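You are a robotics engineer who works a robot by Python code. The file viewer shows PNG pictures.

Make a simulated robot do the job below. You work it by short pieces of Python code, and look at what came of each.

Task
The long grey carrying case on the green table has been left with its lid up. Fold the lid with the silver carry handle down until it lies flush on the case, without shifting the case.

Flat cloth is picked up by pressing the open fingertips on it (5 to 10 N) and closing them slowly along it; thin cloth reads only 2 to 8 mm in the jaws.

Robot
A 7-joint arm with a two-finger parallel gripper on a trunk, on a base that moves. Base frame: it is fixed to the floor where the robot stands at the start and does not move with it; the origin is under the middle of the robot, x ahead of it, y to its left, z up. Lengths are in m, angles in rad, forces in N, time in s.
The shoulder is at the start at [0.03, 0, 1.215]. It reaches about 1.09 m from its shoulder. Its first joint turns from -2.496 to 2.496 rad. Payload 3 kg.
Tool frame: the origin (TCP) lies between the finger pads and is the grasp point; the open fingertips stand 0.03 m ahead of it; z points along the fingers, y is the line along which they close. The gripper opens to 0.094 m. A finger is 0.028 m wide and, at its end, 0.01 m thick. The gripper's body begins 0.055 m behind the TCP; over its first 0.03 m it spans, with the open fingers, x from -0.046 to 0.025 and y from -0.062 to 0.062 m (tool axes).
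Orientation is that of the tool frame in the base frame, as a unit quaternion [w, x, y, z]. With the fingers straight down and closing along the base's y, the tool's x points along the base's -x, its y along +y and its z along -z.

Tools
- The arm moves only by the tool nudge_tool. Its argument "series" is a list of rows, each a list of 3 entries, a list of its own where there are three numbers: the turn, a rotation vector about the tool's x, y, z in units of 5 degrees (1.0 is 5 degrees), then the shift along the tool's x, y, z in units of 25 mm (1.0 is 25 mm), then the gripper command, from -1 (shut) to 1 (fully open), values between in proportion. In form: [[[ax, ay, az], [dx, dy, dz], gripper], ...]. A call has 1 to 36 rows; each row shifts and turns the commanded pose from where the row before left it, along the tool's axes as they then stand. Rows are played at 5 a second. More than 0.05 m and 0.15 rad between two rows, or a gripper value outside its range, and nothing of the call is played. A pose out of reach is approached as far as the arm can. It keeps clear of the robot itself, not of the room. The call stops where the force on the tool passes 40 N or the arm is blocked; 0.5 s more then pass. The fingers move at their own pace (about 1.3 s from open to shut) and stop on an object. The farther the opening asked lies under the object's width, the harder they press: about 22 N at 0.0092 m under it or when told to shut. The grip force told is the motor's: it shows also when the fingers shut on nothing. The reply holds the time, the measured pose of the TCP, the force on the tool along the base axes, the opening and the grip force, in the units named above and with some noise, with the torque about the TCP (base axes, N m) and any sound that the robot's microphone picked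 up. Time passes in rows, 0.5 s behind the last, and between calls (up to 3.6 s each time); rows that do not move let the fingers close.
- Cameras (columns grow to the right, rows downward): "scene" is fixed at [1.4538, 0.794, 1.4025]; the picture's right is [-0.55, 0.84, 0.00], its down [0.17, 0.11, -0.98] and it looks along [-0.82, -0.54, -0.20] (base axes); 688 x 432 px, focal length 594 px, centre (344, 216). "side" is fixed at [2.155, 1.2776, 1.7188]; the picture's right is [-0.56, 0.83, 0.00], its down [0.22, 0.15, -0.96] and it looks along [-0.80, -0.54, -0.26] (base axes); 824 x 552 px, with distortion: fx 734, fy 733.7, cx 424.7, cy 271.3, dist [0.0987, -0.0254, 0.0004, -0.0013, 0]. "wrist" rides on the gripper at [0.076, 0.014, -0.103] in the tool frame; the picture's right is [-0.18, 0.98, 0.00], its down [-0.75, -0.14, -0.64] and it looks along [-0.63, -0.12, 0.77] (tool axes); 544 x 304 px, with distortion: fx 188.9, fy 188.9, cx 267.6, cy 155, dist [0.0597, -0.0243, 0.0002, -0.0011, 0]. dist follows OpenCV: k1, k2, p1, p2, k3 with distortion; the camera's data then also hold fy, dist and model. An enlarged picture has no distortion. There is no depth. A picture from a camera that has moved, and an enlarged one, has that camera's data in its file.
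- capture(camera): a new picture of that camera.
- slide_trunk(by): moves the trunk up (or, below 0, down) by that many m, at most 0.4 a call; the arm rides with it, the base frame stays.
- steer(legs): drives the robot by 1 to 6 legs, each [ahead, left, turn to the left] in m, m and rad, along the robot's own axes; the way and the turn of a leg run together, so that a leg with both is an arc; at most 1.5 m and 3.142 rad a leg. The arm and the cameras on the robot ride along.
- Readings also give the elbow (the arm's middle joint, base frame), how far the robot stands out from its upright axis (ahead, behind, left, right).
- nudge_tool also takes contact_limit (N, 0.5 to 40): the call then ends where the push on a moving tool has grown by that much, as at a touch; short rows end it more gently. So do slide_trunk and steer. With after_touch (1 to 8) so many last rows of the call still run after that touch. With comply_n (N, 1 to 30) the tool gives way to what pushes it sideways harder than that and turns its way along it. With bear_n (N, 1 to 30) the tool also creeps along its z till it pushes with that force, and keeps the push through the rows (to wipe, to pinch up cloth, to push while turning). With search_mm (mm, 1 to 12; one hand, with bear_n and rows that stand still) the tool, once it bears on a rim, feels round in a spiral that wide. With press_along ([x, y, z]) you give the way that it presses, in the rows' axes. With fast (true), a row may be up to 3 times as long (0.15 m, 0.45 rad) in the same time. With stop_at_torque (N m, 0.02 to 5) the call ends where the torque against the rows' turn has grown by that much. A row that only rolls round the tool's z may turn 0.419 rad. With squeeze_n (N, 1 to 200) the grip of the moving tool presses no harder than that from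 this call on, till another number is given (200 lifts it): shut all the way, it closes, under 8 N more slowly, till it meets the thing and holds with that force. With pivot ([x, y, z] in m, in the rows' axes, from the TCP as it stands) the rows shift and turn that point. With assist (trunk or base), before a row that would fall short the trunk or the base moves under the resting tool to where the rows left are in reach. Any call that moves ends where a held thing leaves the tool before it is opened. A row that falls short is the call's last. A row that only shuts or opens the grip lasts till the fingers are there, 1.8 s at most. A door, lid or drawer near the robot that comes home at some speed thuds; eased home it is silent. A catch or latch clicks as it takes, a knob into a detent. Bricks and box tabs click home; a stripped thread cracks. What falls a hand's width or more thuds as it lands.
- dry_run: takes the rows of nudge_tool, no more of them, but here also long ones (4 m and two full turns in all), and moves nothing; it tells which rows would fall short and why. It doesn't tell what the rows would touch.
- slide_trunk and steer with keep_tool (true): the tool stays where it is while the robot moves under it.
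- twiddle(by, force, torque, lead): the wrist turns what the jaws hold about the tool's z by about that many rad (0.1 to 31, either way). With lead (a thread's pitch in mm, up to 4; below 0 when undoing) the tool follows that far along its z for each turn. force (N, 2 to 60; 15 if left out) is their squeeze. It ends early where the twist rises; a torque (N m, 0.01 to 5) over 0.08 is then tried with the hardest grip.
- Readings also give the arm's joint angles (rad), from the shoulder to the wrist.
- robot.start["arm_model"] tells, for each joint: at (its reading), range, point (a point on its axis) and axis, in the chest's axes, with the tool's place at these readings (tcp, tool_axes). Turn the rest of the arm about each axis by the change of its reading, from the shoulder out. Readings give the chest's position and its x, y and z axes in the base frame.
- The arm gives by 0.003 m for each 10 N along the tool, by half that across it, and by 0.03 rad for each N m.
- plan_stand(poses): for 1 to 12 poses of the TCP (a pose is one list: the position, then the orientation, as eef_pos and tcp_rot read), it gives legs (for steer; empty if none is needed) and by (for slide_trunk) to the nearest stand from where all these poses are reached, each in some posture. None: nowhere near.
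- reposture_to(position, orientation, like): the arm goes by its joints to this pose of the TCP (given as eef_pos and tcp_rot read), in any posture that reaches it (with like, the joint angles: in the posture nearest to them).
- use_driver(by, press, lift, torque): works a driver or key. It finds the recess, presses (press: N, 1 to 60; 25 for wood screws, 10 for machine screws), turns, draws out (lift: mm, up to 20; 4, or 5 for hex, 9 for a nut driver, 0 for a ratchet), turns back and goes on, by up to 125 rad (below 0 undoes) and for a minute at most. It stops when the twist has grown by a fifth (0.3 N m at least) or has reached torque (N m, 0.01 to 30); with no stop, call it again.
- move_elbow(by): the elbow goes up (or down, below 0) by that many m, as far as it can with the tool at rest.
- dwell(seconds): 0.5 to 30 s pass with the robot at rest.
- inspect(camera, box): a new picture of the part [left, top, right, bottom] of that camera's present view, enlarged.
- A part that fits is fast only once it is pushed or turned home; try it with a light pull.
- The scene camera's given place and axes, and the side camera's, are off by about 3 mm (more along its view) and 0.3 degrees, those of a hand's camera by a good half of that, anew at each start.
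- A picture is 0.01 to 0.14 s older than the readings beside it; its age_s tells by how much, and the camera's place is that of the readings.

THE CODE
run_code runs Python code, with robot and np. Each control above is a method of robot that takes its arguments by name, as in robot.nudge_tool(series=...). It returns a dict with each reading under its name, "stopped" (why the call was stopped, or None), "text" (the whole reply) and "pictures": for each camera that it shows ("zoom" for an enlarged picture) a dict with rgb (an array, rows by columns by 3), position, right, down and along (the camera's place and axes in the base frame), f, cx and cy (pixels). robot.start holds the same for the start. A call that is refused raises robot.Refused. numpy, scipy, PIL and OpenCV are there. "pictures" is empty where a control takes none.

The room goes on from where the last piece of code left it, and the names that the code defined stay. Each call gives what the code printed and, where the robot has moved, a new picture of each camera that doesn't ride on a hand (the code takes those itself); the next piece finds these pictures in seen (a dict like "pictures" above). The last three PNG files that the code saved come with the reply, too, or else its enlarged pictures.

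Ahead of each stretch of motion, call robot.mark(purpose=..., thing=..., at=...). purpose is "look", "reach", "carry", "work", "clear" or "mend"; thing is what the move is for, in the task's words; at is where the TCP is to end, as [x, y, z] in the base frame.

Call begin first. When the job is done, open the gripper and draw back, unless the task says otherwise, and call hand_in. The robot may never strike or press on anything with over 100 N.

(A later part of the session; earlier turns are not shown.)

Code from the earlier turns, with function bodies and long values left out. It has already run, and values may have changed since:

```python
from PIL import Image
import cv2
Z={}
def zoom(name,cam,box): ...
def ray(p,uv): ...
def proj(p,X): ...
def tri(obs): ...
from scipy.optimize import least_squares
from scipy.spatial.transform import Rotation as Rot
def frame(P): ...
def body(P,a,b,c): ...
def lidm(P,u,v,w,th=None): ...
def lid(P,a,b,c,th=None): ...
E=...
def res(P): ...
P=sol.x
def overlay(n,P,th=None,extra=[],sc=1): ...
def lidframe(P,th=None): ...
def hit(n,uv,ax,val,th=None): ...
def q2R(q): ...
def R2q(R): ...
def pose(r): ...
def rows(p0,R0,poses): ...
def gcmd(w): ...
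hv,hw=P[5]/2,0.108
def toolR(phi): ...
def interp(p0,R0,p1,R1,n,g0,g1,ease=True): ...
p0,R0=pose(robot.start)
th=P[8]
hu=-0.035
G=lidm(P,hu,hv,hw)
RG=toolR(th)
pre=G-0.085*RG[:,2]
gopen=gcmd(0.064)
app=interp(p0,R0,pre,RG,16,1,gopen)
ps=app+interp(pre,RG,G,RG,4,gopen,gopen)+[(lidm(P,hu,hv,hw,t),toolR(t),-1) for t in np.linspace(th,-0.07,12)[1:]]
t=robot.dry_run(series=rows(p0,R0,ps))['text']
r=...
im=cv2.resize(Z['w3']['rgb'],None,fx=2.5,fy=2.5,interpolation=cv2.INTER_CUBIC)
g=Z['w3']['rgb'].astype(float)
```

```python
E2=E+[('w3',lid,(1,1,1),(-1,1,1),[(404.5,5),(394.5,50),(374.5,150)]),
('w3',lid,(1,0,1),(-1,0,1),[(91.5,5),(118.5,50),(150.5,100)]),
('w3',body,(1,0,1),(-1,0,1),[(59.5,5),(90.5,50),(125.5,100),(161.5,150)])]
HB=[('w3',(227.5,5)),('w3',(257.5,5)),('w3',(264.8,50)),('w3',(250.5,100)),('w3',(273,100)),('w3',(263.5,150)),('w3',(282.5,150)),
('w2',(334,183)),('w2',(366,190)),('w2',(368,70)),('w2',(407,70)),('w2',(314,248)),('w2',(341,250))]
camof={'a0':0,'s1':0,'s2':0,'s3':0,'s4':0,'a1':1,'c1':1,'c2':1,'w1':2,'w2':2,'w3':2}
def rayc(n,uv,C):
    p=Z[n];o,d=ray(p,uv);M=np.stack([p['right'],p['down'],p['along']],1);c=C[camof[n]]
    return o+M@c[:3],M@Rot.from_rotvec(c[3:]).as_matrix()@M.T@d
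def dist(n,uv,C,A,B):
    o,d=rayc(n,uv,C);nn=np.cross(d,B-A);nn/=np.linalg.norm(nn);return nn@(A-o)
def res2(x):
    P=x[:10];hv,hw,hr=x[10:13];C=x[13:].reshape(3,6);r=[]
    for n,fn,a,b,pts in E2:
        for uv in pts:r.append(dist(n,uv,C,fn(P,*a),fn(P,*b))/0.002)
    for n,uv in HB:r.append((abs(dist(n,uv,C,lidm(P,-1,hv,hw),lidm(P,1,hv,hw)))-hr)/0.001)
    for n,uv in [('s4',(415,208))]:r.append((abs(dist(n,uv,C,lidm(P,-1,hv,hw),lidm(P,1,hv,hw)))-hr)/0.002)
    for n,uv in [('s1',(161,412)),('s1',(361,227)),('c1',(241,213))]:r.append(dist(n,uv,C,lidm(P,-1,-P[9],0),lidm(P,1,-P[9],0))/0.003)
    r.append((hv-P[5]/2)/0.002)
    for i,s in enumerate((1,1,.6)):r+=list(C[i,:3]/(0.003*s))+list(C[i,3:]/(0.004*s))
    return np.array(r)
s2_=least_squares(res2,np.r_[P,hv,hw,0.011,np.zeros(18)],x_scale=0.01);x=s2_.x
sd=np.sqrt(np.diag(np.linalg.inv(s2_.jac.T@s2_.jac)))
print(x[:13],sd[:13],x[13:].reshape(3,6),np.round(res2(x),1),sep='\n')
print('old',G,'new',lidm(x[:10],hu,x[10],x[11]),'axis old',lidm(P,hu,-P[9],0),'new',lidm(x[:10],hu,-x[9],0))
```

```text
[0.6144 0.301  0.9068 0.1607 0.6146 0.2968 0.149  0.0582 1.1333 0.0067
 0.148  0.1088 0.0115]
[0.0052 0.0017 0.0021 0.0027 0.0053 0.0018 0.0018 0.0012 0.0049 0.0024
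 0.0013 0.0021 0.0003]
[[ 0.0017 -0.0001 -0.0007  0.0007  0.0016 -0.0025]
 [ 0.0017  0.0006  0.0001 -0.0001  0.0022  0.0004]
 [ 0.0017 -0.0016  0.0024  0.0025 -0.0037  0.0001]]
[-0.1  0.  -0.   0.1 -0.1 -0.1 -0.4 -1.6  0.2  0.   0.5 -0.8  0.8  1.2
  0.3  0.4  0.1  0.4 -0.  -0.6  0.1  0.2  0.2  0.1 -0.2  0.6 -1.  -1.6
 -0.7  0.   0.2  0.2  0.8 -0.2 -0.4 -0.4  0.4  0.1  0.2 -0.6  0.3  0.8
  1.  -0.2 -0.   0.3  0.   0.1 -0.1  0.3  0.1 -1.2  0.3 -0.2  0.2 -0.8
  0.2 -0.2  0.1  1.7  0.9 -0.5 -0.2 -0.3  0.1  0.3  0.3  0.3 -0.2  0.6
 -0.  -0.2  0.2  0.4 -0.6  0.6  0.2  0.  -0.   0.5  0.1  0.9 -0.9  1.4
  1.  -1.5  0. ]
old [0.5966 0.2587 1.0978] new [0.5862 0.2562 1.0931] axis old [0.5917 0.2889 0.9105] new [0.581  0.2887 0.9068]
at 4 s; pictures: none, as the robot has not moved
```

```python
Pold=P.copy();P=x[:10].copy();hv,hw=x[10],x[11];hu=-0.025;th=P[8]
ref={}
for nm,cam,box in (('refS','side',[340,400,580,552]),('refC','scene',[300,280,570,432]),('refS2','side',[480,330,620,450])):
    ref[nm]=(cam,box,robot.inspect(camera=cam,box=box)['pictures']['zoom'])
G=lidm(P,hu,hv,hw);RG=toolR(th)
p1,R1=pose(r)
robot.mark(purpose='reach',thing='silver carry handle of the lid',at=list(map(float,G)))
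r=robot.nudge_tool(series=rows(p1,R1,interp(p1,R1,G,RG,7,gopen,gcmd(0.045))));print(r['text'],G)
if r['stopped'] is None and np.linalg.norm(r['contact_force'])<3:
    Z['w4']=robot.capture(camera='wrist')['pictures']['wrist']
    overlay('w4',P,extra=[lidm(P,u,hv,hw) for u in(-.06,-.025,0,.03)],sc=2.5)
    r=robot.nudge_tool(series=[[[0,0,0],[0,0,0],-1]]*3,comply_n=3);print(r['text'])
```

```text
t: 6.1
eef_pos: [0.5972, 0.2605, 1.0929]
tcp_rot: [-0.045, -0.07, 0.841, 0.535]
contact_force: [-0.7, -0.3, -0.4]
torque: [0.04, -0.03, 0.01]
grip_width: 0.0458
finger_force: 0.1
joint angles: [-0.463, 0.461, 0.351, 0.237, 0.904, 0.478, -0.831]
elbow: [0.4847, 0.021, 1.3726]
joints allow a turn about the tool's z of: [3.84, -2.269]
trunk travel left (down, up): [-0.307, 0.083]
robot x, y, heading: [0.0032, -0.0023, -0.001]
stands out: [0.692, 0.265, 0.303, 0.235]
chest position: [0.004, 0.0031, 1.2995]
chest axes: [[1.0, 0.0, -0.003], [0.0, 1.0, -0.0013], [0.003, 0.0013, 1.0]] [0.5961 0.2578 1.0931]
t: 7.2
eef_pos: [0.596, 0.2595, 1.0917]
tcp_rot: [-0.044, -0.069, 0.842, 0.534]
contact_force: [-1.2, -1.7, -0.1]
mean force: [-1.41, -1.94, 0.01]
torque: [-0.19, 0.03, -0.11]
grip_width: 0.0284
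finger_force: 21.8
joint angles: [-0.463, 0.461, 0.351, 0.237, 0.904, 0.478, -0.831]
elbow: [0.4859, 0.0216, 1.3732]
joints allow a turn about the tool's z of: [3.84, -2.269]
trunk travel left (down, up): [-0.307, 0.083]
robot x, y, heading: [0.0032, -0.0023, -0.001]
stands out: [0.692, 0.265, 0.299, 0.235]
chest position: [0.0039, 0.0026, 1.2995]
chest axes: [[1.0, 0.0, -0.003], [0.0, 1.0, -0.001], [0.003, 0.001, 1.0]]
at 7 s; pictures: scene, side, o_w4.png
```

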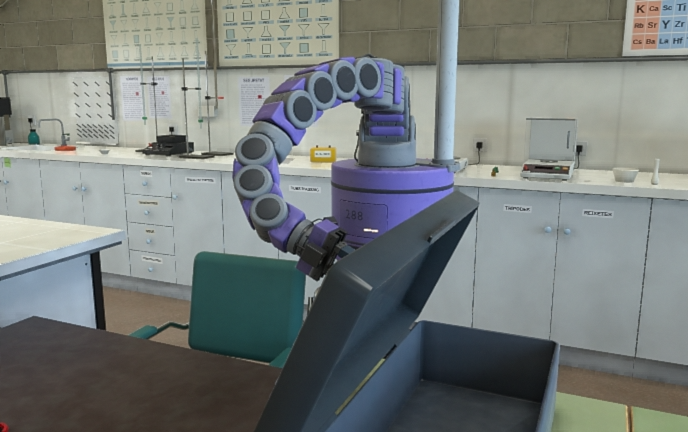

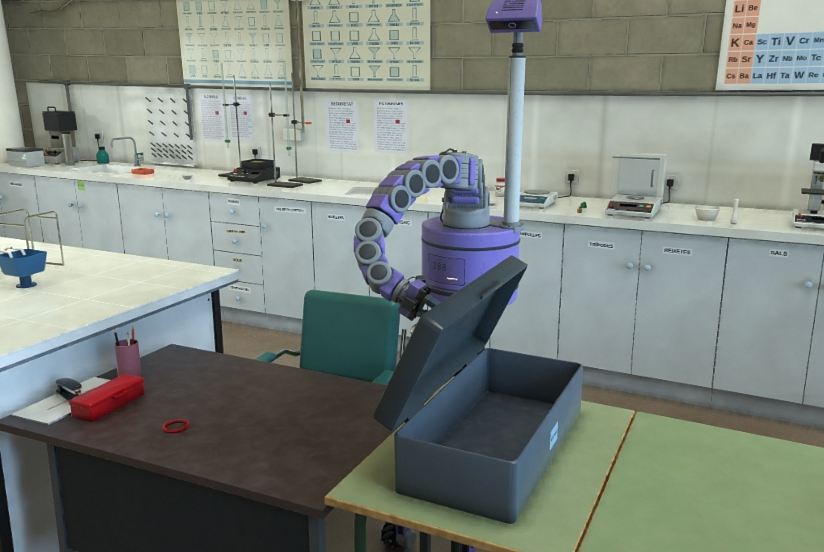

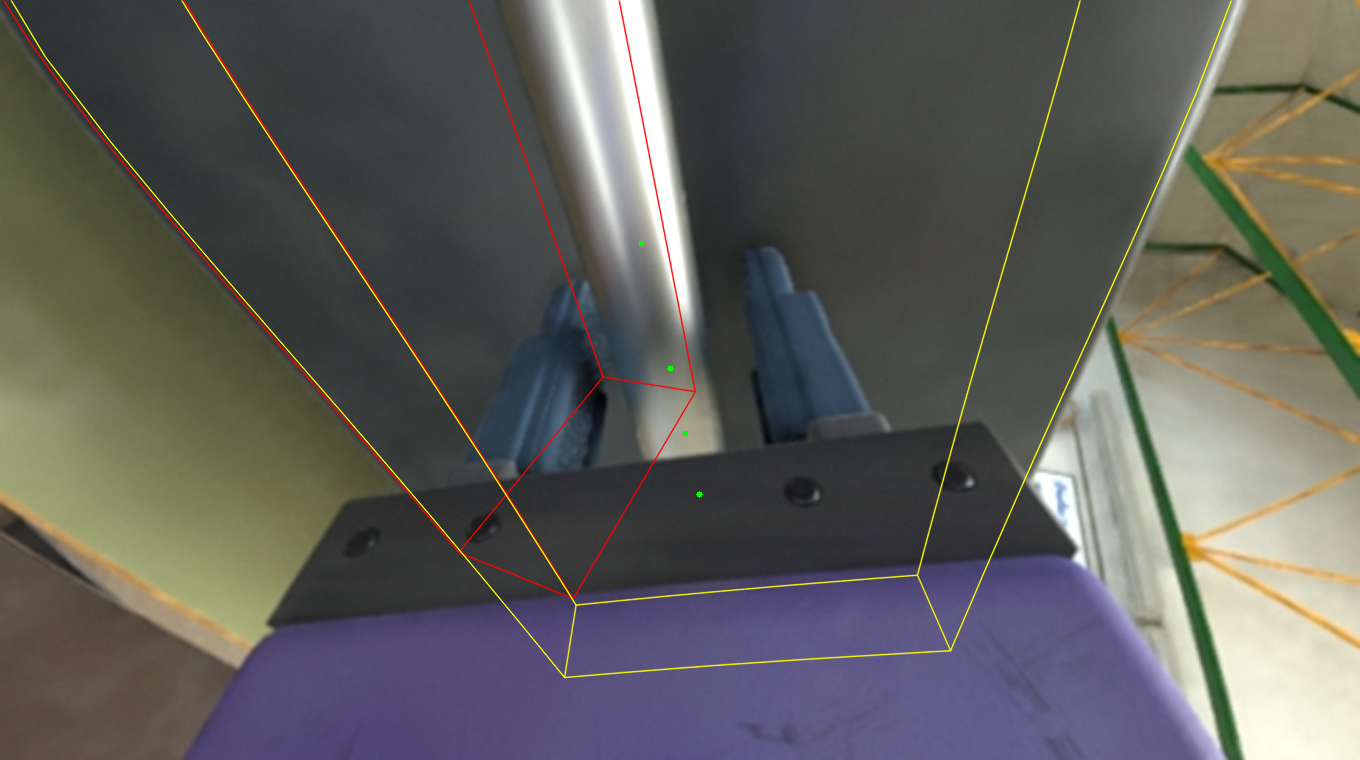

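```python
O,RC=frame(P);ax=RC[:,0];Hh=lidm(P,0,-P[9],0)
pg,Rg=pose(r)
def arc(a,p=None,R=None):
    p=pg if p is None else p;R=Rg if R is None else R
    M=Rot.from_rotvec(-a*ax).as_matrix();return Hh+M@(p-Hh),M@R
def frep(r):
    p,R=pose(r);rad=p-Hh;rad-=ax*(rad@ax);rr=np.linalg.norm(rad);rad/=rr;tan=np.cross(-ax,rad)
    F=np.array(r.get('mean force',r['contact_force']))
    r0=pg-Hh;r0-=ax*(r0@ax);r0/=np.linalg.norm(r0)
    print('turned',np.degrees(np.arccos(rad@r0)).round(2),'radius',rr.round(4),'F tan,rad,ax',np.array([F@tan,F@rad,F@ax]),'Tq',np.array(r['torque'])@ax)
def shiftcheck():
    for nm,win in (('refS',(180,280,640,470)),('refS2',None)):
        cam,box,p=ref[nm];q=robot.inspect(camera=cam,box=box)['pictures']['zoom'];Z[nm]=q
        a=cv2.cvtColor(p['rgb'],cv2.COLOR_RGB2GRAY).astype(np.float32);b=cv2.cvtColor(q['rgb'],cv2.COLOR_RGB2GRAY).astype(np.float32)
        if win is None:win=(350,330,700,540)
        l,t,rr,bb=win
        W=np.eye(2,3,dtype=np.float32);cc,W=cv2.findTransformECC(a[t:bb,l:rr],b[t:bb,l:rr],W,cv2.MOTION_TRANSLATION)
        print(nm,'shift px',W[:,2],round(cc,3))
robot.mark(purpose='work',thing='lid of the carrying case',at=list(map(float,arc(th)[0])))
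ps=[(*arc(np.radians(a)),-1) for a in np.linspace(0,12,9)[1:]]
r=robot.nudge_tool(series=rows(pg,Rg,ps),contact_limit=12);print(r['text']);frep(r);shiftcheck()
Z['a0']=robot.inspect(camera='side',box=[350,240,620,540])['pictures']['zoom'];overlay('a0',P,th=th-np.radians(12),sc=1.5)
```

```text
t: 9.3
eef_pos: [0.5897, 0.2973, 1.0939]
tcp_rot: [-0.034, -0.071, 0.894, 0.441]
contact_force: [-0.8, -2.9, -6.5]
torque: [0.05, -0.14, -0.02]
grip_width: 0.0284
finger_force: 22.1
joint angles: [-0.464, 0.414, 0.278, 0.279, 0.817, 0.377, -0.724]
elbow: [0.4764, 0.0629, 1.4172]
joints allow a turn about the tool's z of: [3.665, -2.443]
trunk travel left (down, up): [-0.307, 0.083]
robot x, y, heading: [0.0032, -0.0023, -0.001]
stands out: [0.68, 0.265, 0.337, 0.235]
chest position: [0.0057, 0.0015, 1.2994]
chest axes: [[1.0, 0.0, -0.0036], [0.0, 1.0, -0.0011], [0.0036, 0.0011, 1.0]]
turned 11.76 radius 0.1872 F tan,rad,ax [-2.4882 -6.5983 -1.2536] Tq 0.026960889166985615
refS shift px [-0.0687 -0.0124] 1.0
refS2 shift px [0.0264 0.0055] 1.0
at 9 s; pictures: scene, side, o_a0.png
```

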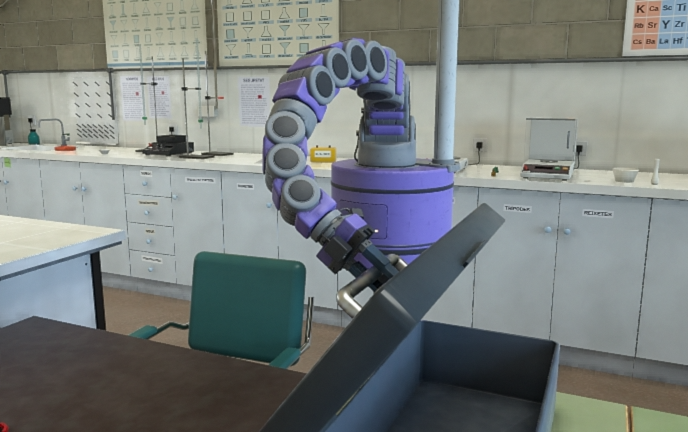

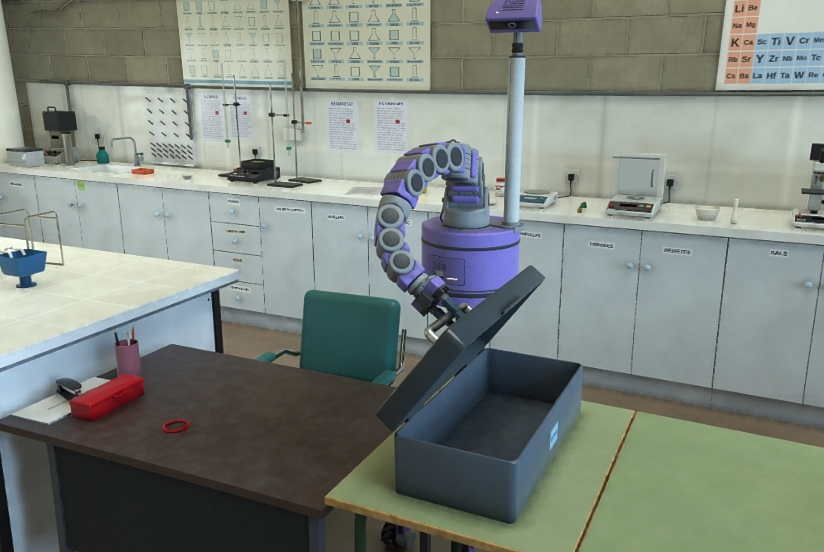

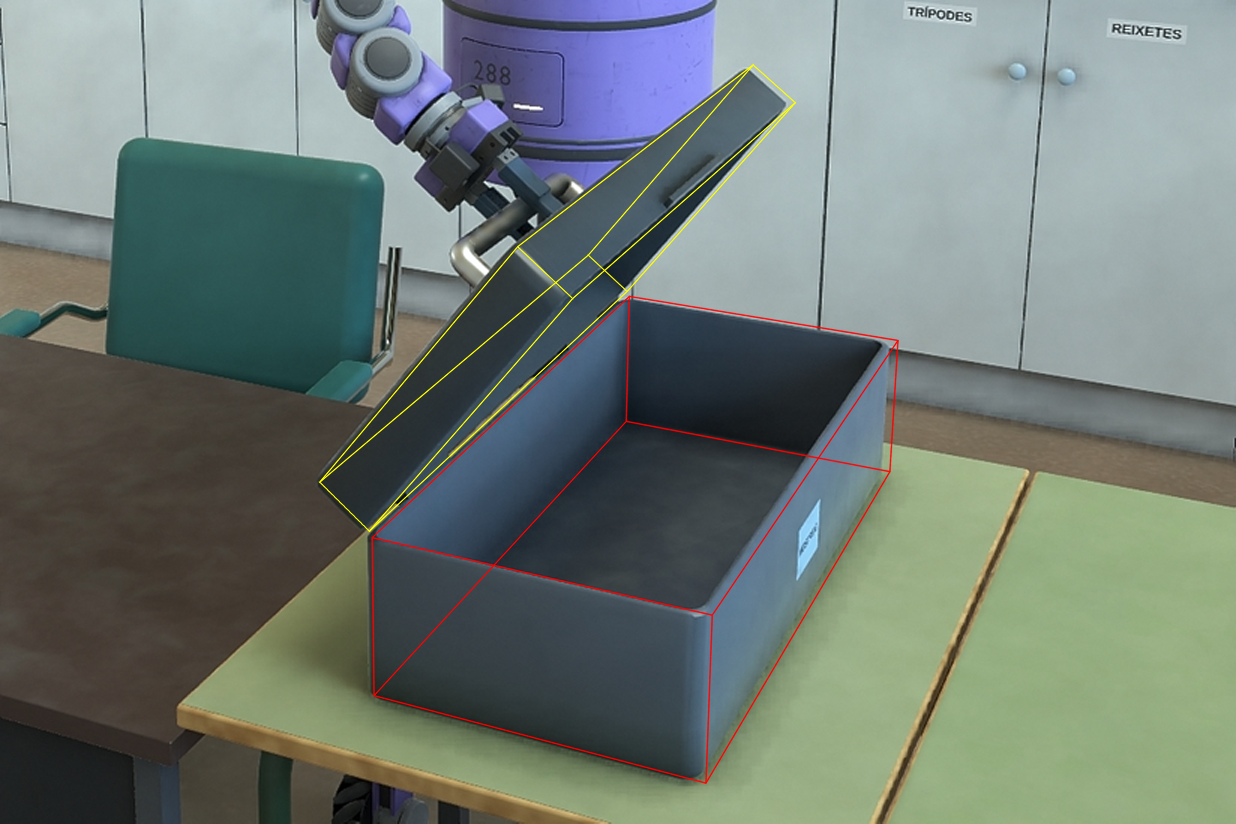

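```python
p1,R1=pose(r)
ps=[(*arc(np.radians(a),p1,R1),-1) for a in np.linspace(0,28,15)[1:]]
r=robot.nudge_tool(series=rows(p1,R1,ps),comply_n=2.5);print(r['text']);frep(r);shiftcheck()
print(ps[-1][0],R2q(ps[-1][1]))
Z['a0']=robot.inspect(camera='side',box=[350,240,620,540])['pictures']['zoom'];overlay('a0',P,th=th-np.radians(39.8),sc=1.5)
```

```text
t: 12.6
eef_pos: [0.5752, 0.3827, 1.0663]
tcp_rot: [-0.011, -0.077, 0.977, 0.197]
contact_force: [0.2, 0.9, 4.1]
torque: [-0.26, 0.03, 0.24]
grip_width: 0.0285
finger_force: 21.8
joint angles: [-0.431, 0.407, -0.026, 0.26, 0.55, 0.272, -0.045]
elbow: [0.4507, 0.2094, 1.4475]
joints allow a turn about the tool's z of: [2.967, -3.491]
trunk travel left (down, up): [-0.307, 0.083]
robot x, y, heading: [0.0032, -0.0023, -0.001]
stands out: [0.639, 0.265, 0.419, 0.235]
chest position: [0.0031, 0.003, 1.298]
chest axes: [[1.0, 0.0, -0.0024], [0.0, 1.0, -0.0024], [0.0024, 0.0024, 1.0]]
turned 40.03 radius 0.1849 F tan,rad,ax [-1.338   3.969   0.3414] Tq -0.2518528778588509
refS shift px [-0.0981 -0.0691] 0.999
refS2 shift px [0.0156 0.0321] 0.995
[0.5758 0.3832 1.0687] [np.float64(-0.015348829771135152), np.float64(-0.07784130047227567), np.float64(0.974115732394274), np.float64(0.2116688103321056)]
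at 13 s; pictures: scene, side, o_a0.png
```

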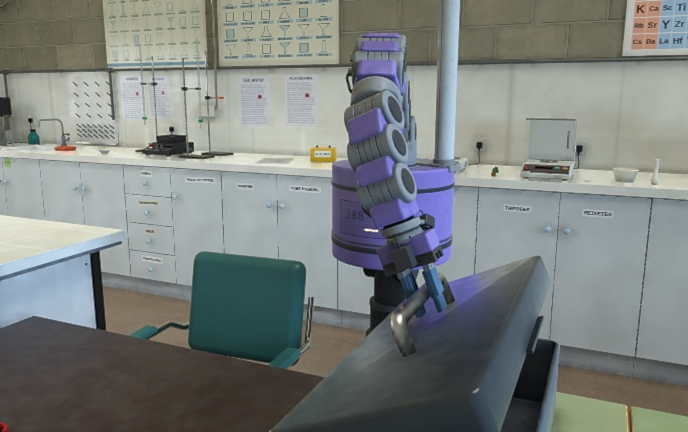

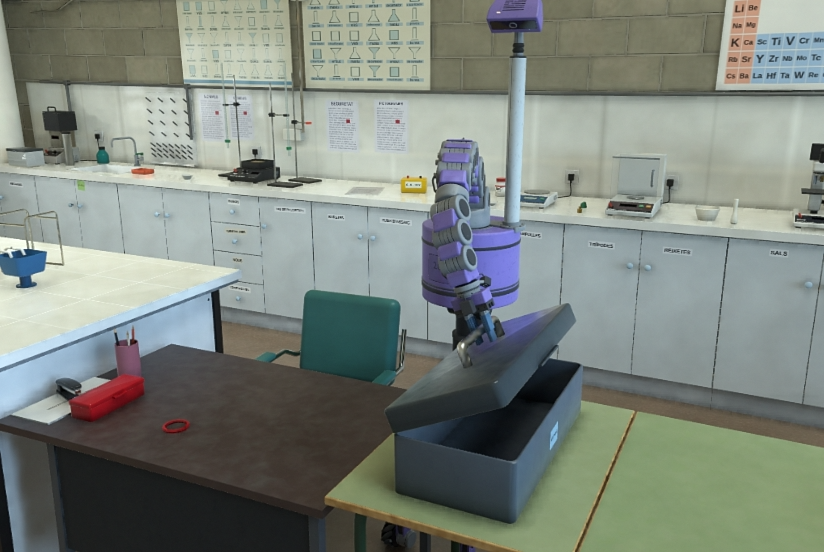

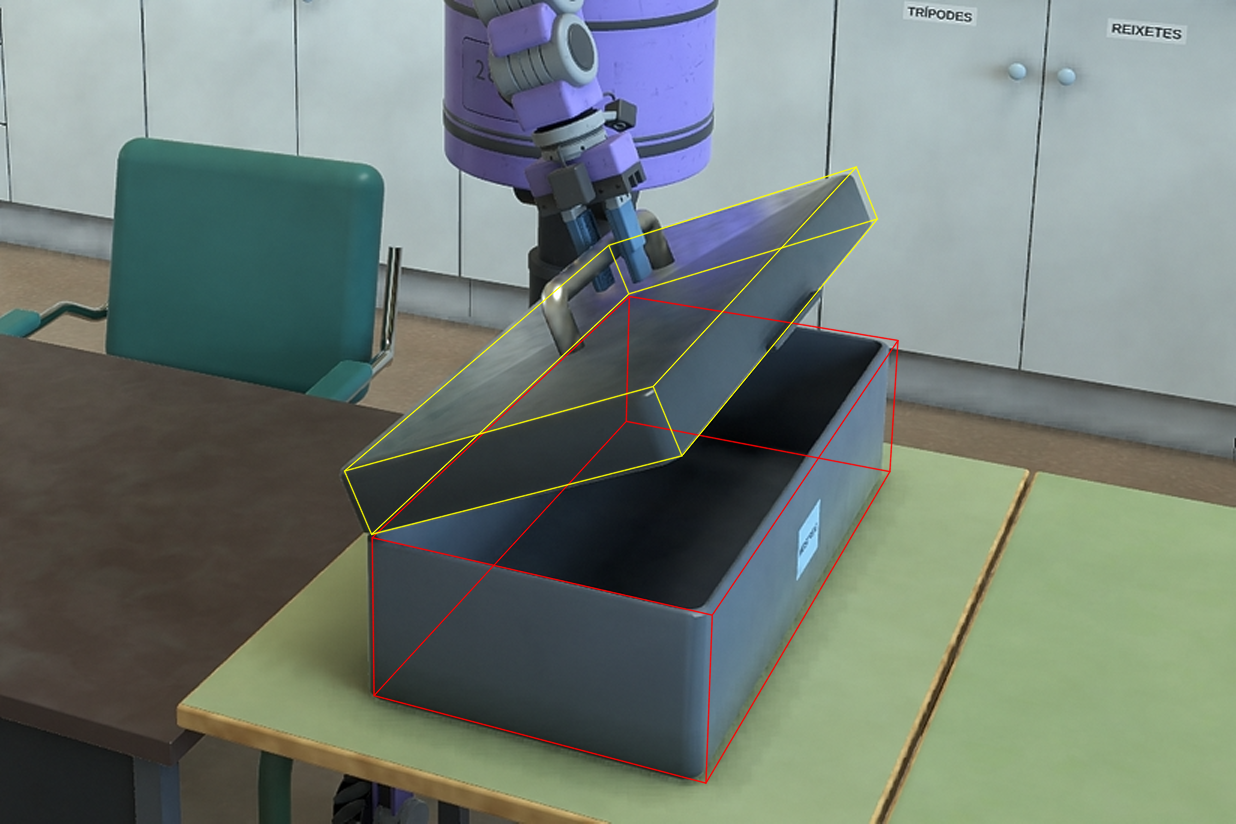

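```python
p1,R1=pose(r)
angs=[1.5*i for i in range(1,15)]+[22,23,23.8,24.5,25.1,25.7,26.2]
ps=[(arc(np.radians(a),p1,R1)[0],arc(np.radians(a)*0.9,p1,R1)[1],-1) for a in angs]
ser=rows(p1,R1,ps);t=robot.dry_run(series=ser)['text'];print(t)
if 'every row' in t:
    r=robot.nudge_tool(series=ser,comply_n=3,contact_limit=7);print(r['text']);frep(r);shiftcheck()
    print(ps[-1][0],R2q(ps[-1][1]))
    zoom('e1','side',[370,330,610,530]);zoom('e2','side',[470,410,570,490])
```

```text
every row is in reach
t: 15.0
eef_pos: [0.5699, 0.4186, 1.0382]
tcp_rot: [-0.008, -0.081, 0.992, 0.093]
contact_force: [-3.0, 1.5, -5.1]
torque: [0.1, -0.13, 0.0]
grip_width: 0.0285
finger_force: 22.4
joint angles: [-0.447, 0.449, -0.106, 0.192, 0.262, 0.314, 0.349]
elbow: [0.4328, 0.2633, 1.4154]
joints allow a turn about the tool's z of: [2.793, -3.665]
trunk travel left (down, up): [-0.307, 0.083]
robot x, y, heading: [0.0032, -0.0021, -0.001]
stands out: [0.641, 0.265, 0.458, 0.235]
chest position: [0.0035, 0.0049, 1.2994]
chest axes: [[1.0, 0.0002, -0.0029], [-0.0002, 1.0, -0.0039], [0.0029, 0.0039, 1.0]]
stopped in row 10: the force on the tool changed by as much as was asked; the commanded pose now lies on the row's line, as far along as the tool got
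turned 54.29 radius 0.1848 F tan,rad,ax [ 4.9805 -2.2469 -2.7214] Tq 0.07791667536631916
refS shift px [0.0565 0.0268] 0.999
refS2 shift px [0.2892 0.2688] 0.96
[0.5655 0.4427 1.0086] [np.float64(0.005636677131017014), np.float64(-0.07962023047114858), np.float64(0.996786614301666), np.float64(-0.00672995688422505)]
e1 (549, 824, 3) {'position': array([2.155 , 1.2776, 1.7188]), 'right': array([-0.5646,  0.8253,  0.    ]), 'down': array([ 0.2174,  0.1487, -0.9647]), 'along': array([-0.7962, -0.5447, -0.2634]), 'f': 2043.5, 'cx': 231.4, 'cy': -162.4, 'age_s': 0.074}
e2 (549, 824, 3) {'position': array([2.155 , 1.2776, 1.7188]), 'right': array([-0.5646,  0.8253,  0.    ]), 'down': array([ 0.2174,  0.1487, -0.9647]), 'along': array([-0.7962, -0.5447, -0.2634]), 'f': 5099.3, 'cx': -246.0, 'cy': -957.4, 'age_s': 0.074}
at 15 s; pictures: scene, side, e1.png, e2.png
```

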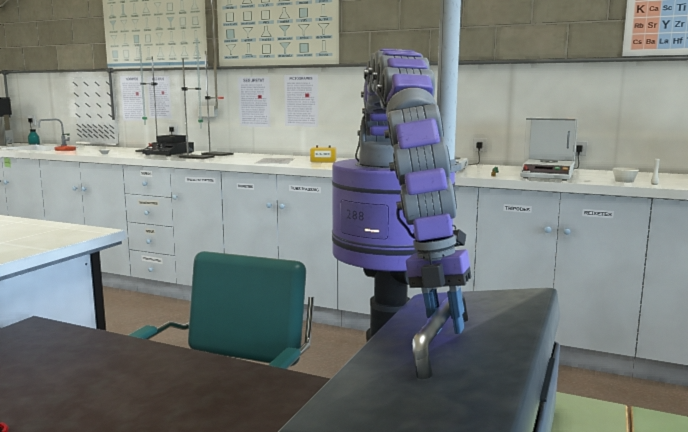

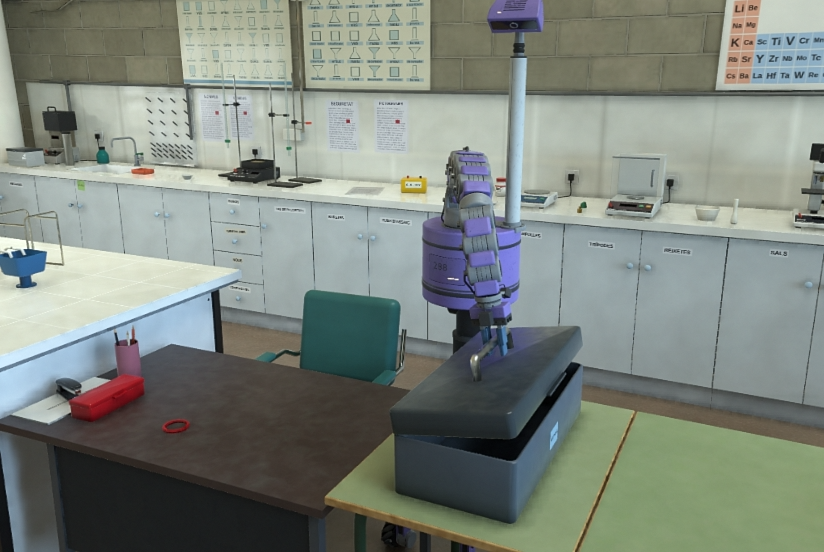

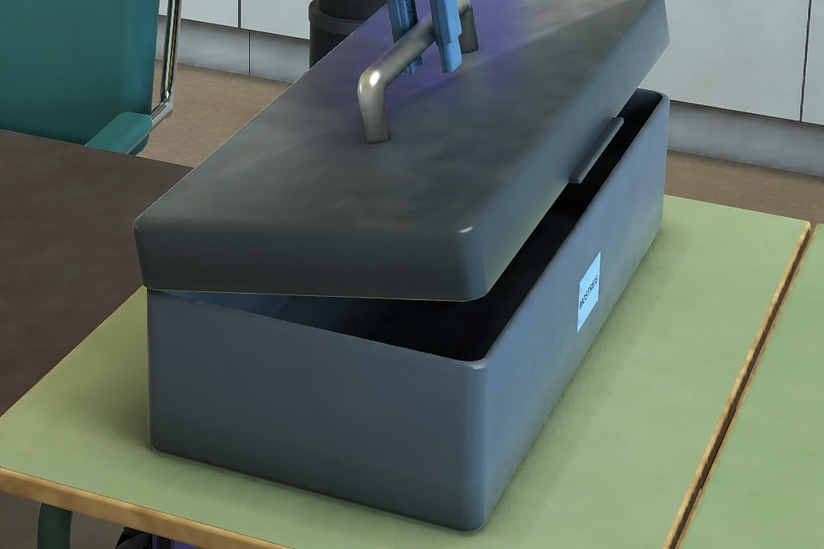

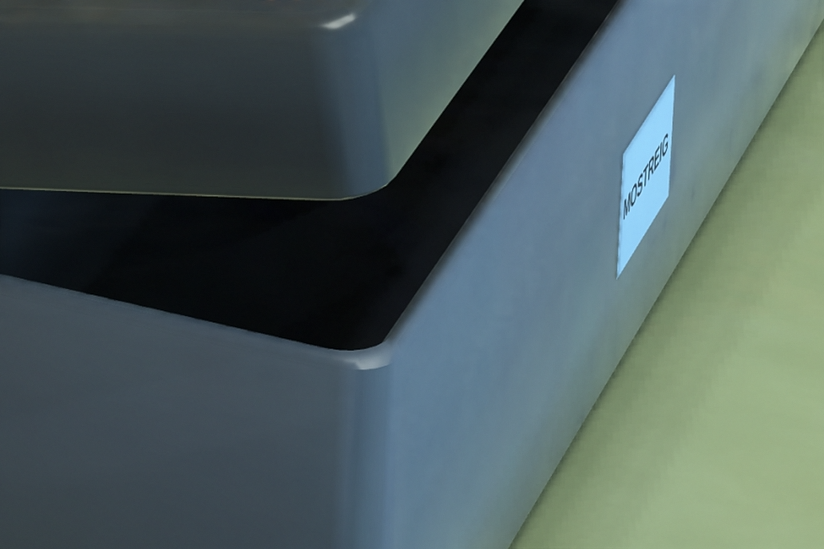

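```python
p1,R1=pose(r)
angs=[1.2,2.6,4,5.4,6.8,8,9,9.8,10.4,10.9,11.3,11.7]
ps=[(arc(np.radians(a),p1,R1)[0],arc(np.radians(a)*0.9,p1,R1)[1],-1) for a in angs]
ser=rows(p1,R1,ps)
r=robot.nudge_tool(series=ser,comply_n=4,contact_limit=13);print(r['text']);frep(r);shiftcheck()
print(ps[-1][0],R2q(ps[-1][1]))
zoom('e1','side',[370,330,610,530]);zoom('e2','side',[470,410,570,490])
```

```text
t: 17.2
eef_pos: [0.5665, 0.4373, 1.0126]
tcp_rot: [-0.002, -0.082, 0.996, 0.022]
contact_force: [-1.5, 2.5, -11.4]
torque: [0.04, -0.08, -0.01]
grip_width: 0.0284
finger_force: 22.2
joint angles: [-0.499, 0.496, -0.117, 0.129, 0.065, 0.368, 0.541]
elbow: [0.4235, 0.2937, 1.378]
joints allow a turn about the tool's z of: [2.618, -3.665]
trunk travel left (down, up): [-0.307, 0.083]
robot x, y, heading: [0.0032, -0.0022, -0.001]
stands out: [0.637, 0.265, 0.496, 0.235]
chest position: [0.005, 0.0056, 1.3001]
chest axes: [[1.0, 0.0, -0.0036], [0.0, 1.0, -0.0049], [0.0036, 0.0049, 1.0]]
heard: click
stopped in row 9: the force on the tool changed by as much as was asked; the commanded pose now lies on the row's line, as far along as the tool got
turned 64.23 radius 0.1827 F tan,rad,ax [10.8628 -4.3923 -1.0808] Tq 0.026687622700489383
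refS shift px [-2.083  -0.4622] 0.998
refS2 shift px [-4.2179 -0.5049] 0.857
[0.5661 0.4422 1.0091] [np.float64(-0.0007421076959136121), np.float64(-0.08132566701180063), np.float64(0.9966860798231649), np.float64(0.0015631532187312595)]
e1 (549, 824, 3) {'position': array([2.155 , 1.2776, 1.7188]), 'right': array([-0.5646,  0.8253,  0.    ]), 'down': array([ 0.2174,  0.1487, -0.9647]), 'along': array([-0.7962, -0.5447, -0.2634]), 'f': 2043.5, 'cx': 231.4, 'cy': -162.4, 'age_s': 0.078}
e2 (549, 824, 3) {'position': array([2.155 , 1.2776, 1.7188]), 'right': array([-0.5646,  0.8253,  0.    ]), 'down': array([ 0.2174,  0.1487, -0.9647]), 'along': array([-0.7962, -0.5447, -0.2634]), 'f': 5099.3, 'cx': -246.0, 'cy': -957.4, 'age_s': 0.078}
at 17 s; pictures: scene, side, e1.png, e2.png
```

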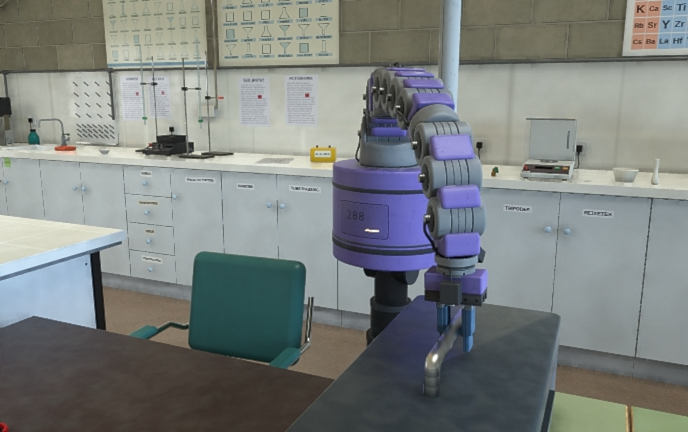

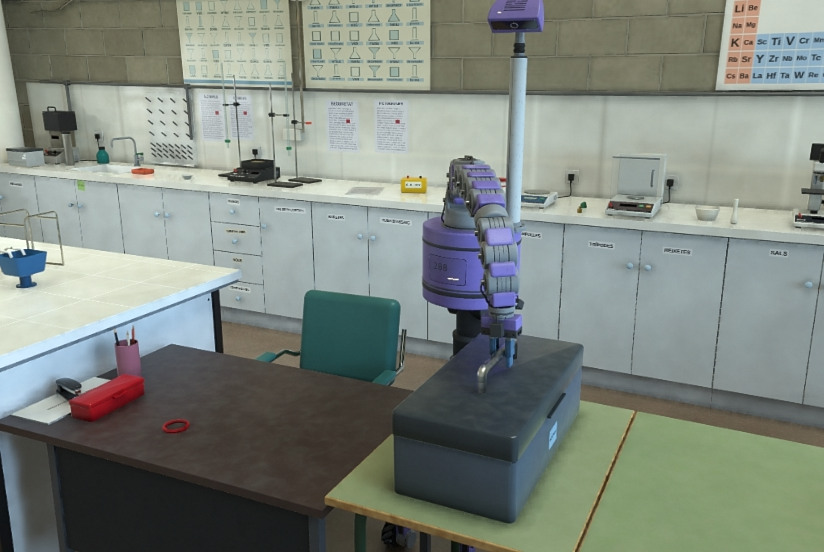

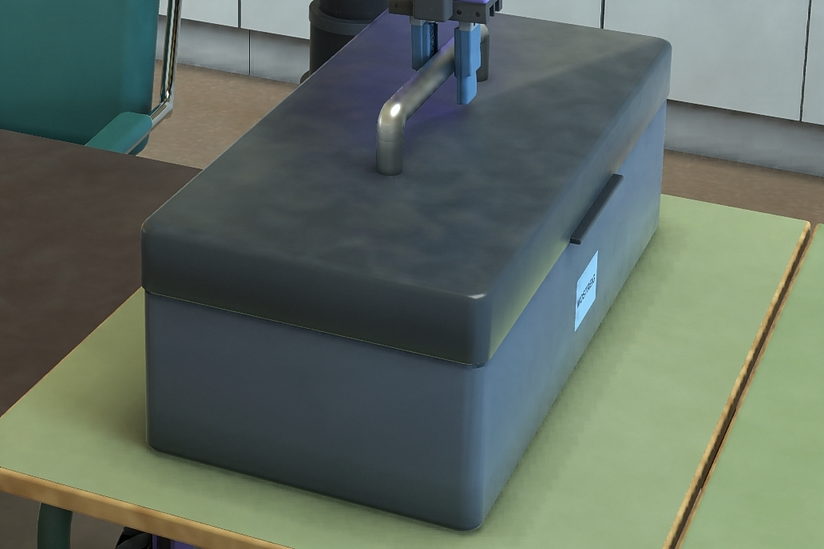

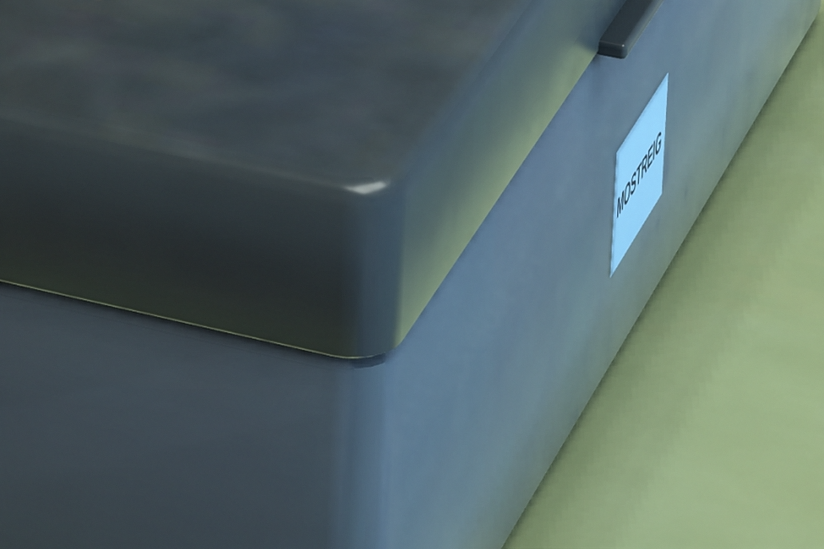

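```python
p1,R1=pose(r)
ps=[(p1+np.array([0,0.00025*i,-0.0015*i]),R1,-1) for i in range(1,5)]
robot.mark(purpose='work',thing='lid of the carrying case',at=list(map(float,ps[-1][0])))
r=robot.nudge_tool(series=rows(p1,R1,ps),contact_limit=22);print(r['text']);frep(r);shiftcheck()
zoom('e1','side',[370,330,610,530]);zoom('e2','side',[470,410,570,490])
```

```text
t: 18.4
eef_pos: [0.5665, 0.4374, 1.0124]
tcp_rot: [-0.002, -0.082, 0.996, 0.02]
contact_force: [-1.4, 3.0, 6.3]
torque: [-0.12, 0.08, 0.03]
grip_width: 0.0284
finger_force: 22.5
joint angles: [-0.501, 0.499, -0.117, 0.124, 0.059, 0.374, 0.543]
elbow: [0.4229, 0.2907, 1.3747]
joints allow a turn about the tool's z of: [2.618, -3.665]
trunk travel left (down, up): [-0.307, 0.083]
robot x, y, heading: [0.0032, -0.0023, -0.001]
stands out: [0.637, 0.265, 0.496, 0.235]
chest position: [0.0038, 0.0053, 1.299]
chest axes: [[1.0, 0.0, -0.0022], [0.0, 1.0, -0.004], [0.0022, 0.004, 1.0]]
turned 64.29 radius 0.1826 F tan,rad,ax [-3.3001  6.2406 -0.9021] Tq -0.1056574249359726
refS shift px [-2.091  -0.4615] 0.998
refS2 shift px [-4.2249 -0.4889] 0.864
e1 (549, 824, 3) {'position': array([2.155 , 1.2776, 1.7188]), 'right': array([-0.5646,  0.8253,  0.    ]), 'down': array([ 0.2174,  0.1487, -0.9647]), 'along': array([-0.7962, -0.5447, -0.2634]), 'f': 2043.5, 'cx': 231.4, 'cy': -162.4, 'age_s': 0.073}
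e2 (549, 824, 3) {'position': array([2.155 , 1.2776, 1.7188]), 'right': array([-0.5646,  0.8253,  0.    ]), 'down': array([ 0.2174,  0.1487, -0.9647]), 'along': array([-0.7962, -0.5447, -0.2634]), 'f': 5099.3, 'cx': -246.0, 'cy': -957.4, 'age_s': 0.073}
at 18 s; pictures: scene, side, e1.png, e2.png
```

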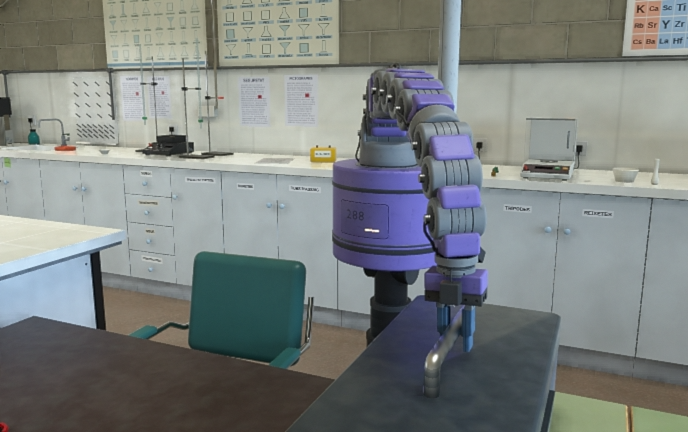

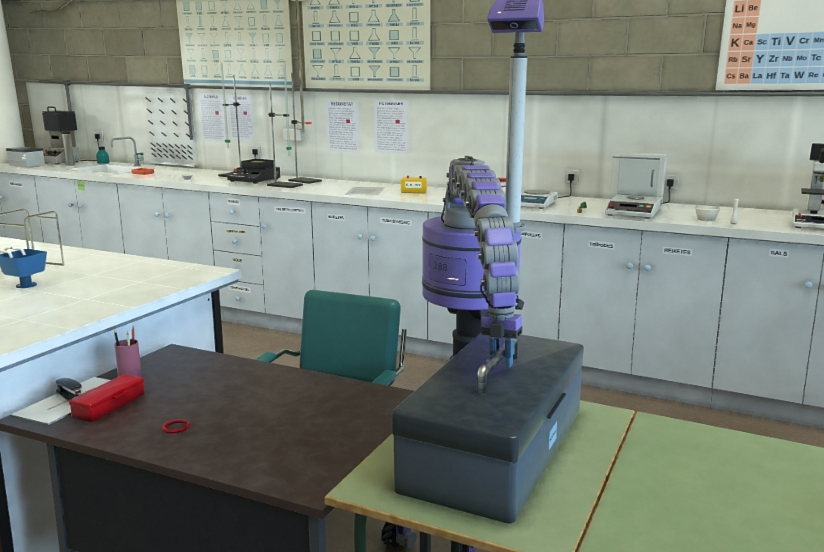

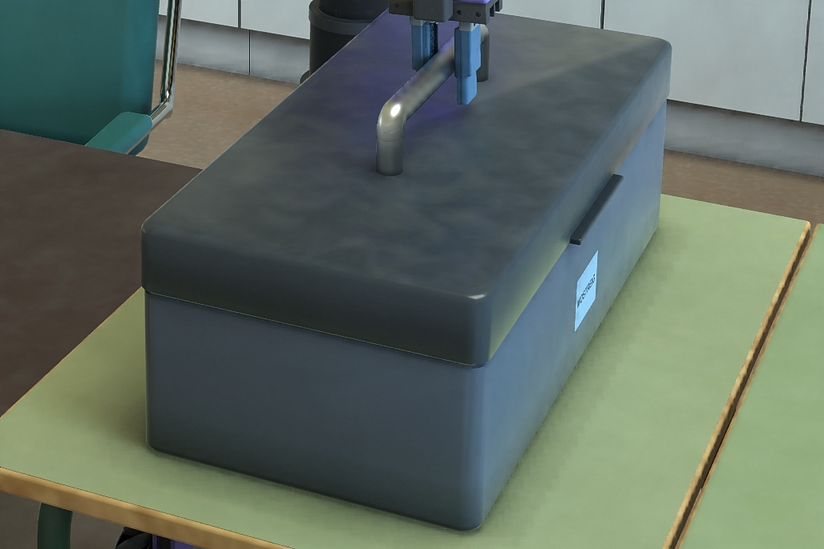

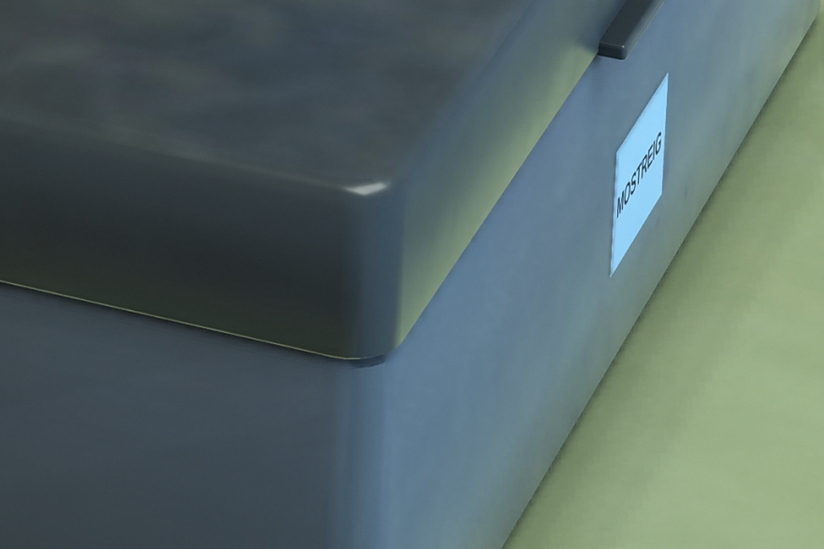

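```python
p1,R1=pose(r)
ps=[(p1,R1,1)]
for s in np.linspace(0,1,10)[1:]:
    e=0.5-0.5*np.cos(np.pi*s);b=max(0,(e-0.35)/0.65)**2
    ps.append((p1+np.array([-0.04*b,-0.04*b,0.18*e]),R1,1))
robot.mark(purpose='clear',thing='silver carry handle of the lid',at=list(map(float,ps[-1][0])))
r=robot.nudge_tool(series=rows(p1,R1,ps));print(r['text']);shiftcheck()
zoom('e1','side',[370,330,610,530]);zoom('e2','side',[470,410,570,490])
```

```text
t: 22.0
eef_pos: [0.525, 0.3952, 1.1911]
tcp_rot: [0.0, -0.081, 0.996, 0.026]
contact_force: [0.4, -0.1, 0.7]
torque: [0.02, -0.01, 0.03]
grip_width: 0.0933
finger_force: 0.0
joint angles: [-0.51, 0.323, -0.113, 0.251, 0.192, 0.377, 0.457]
elbow: [0.3714, 0.2602, 1.5506]
joints allow a turn about the tool's z of: [2.443, -3.491]
trunk travel left (down, up): [-0.307, 0.083]
robot x, y, heading: [0.0032, -0.0023, -0.001]
stands out: [0.594, 0.265, 0.459, 0.235]
chest position: [0.0028, 0.004, 1.2984]
chest axes: [[1.0, 0.0, -0.0022], [0.0, 1.0, -0.0029], [0.0022, 0.0029, 1.0]]
refS shift px [-2.0871 -0.453 ] 0.998
refS2 shift px [-4.2258 -0.487 ] 0.864
e1 (549, 824, 3) {'position': array([2.155 , 1.2776, 1.7188]), 'right': array([-0.5646,  0.8253,  0.    ]), 'down': array([ 0.2174,  0.1487, -0.9647]), 'along': array([-0.7962, -0.5447, -0.2634]), 'f': 2043.5, 'cx': 231.4, 'cy': -162.4, 'age_s': 0.093}
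e2 (549, 824, 3) {'position': array([2.155 , 1.2776, 1.7188]), 'right': array([-0.5646,  0.8253,  0.    ]), 'down': array([ 0.2174,  0.1487, -0.9647]), 'along': array([-0.7962, -0.5447, -0.2634]), 'f': 5099.3, 'cx': -246.0, 'cy': -957.4, 'age_s': 0.093}
at 22 s; pictures: scene, side, e1.png, e2.png
```

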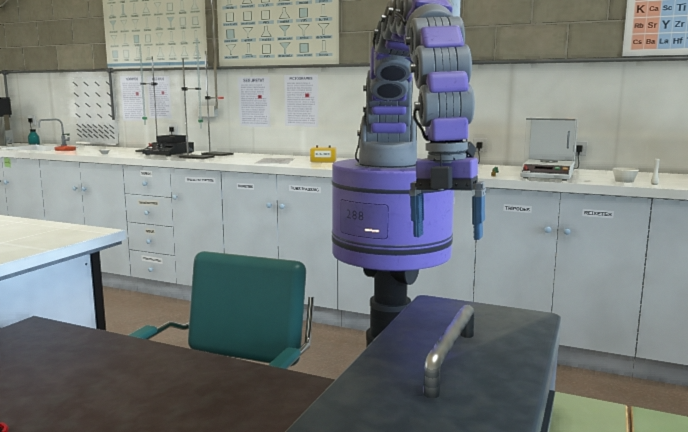

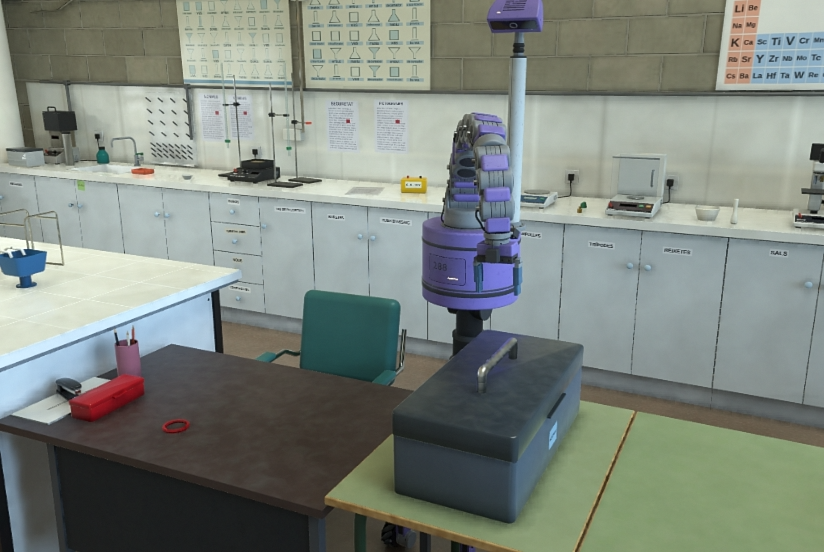

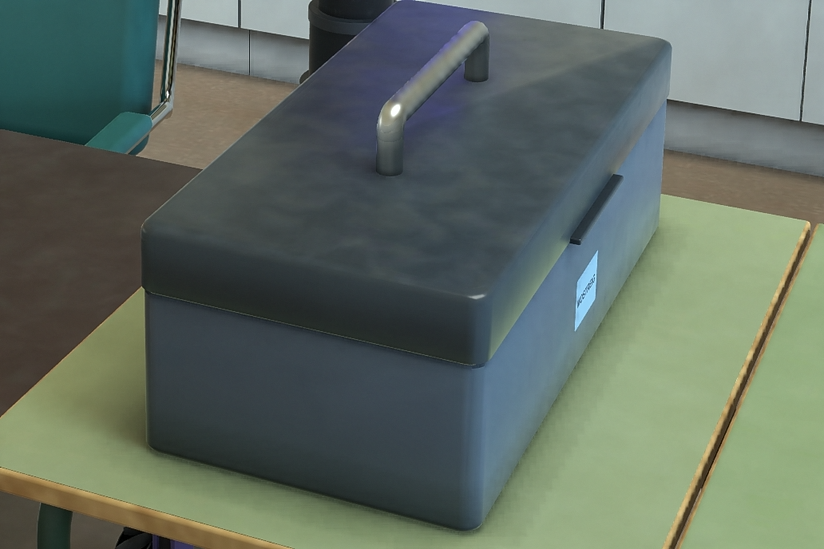

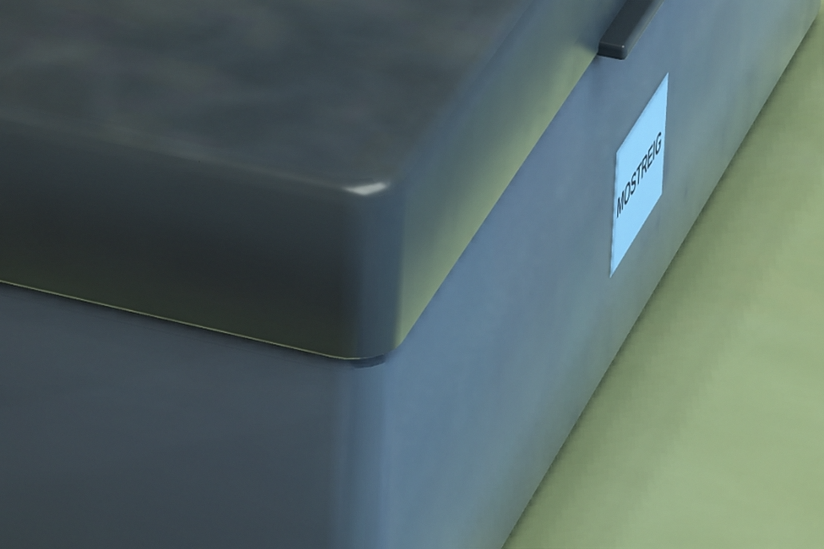

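Request:
hand_in()

```text
Handed in.
```

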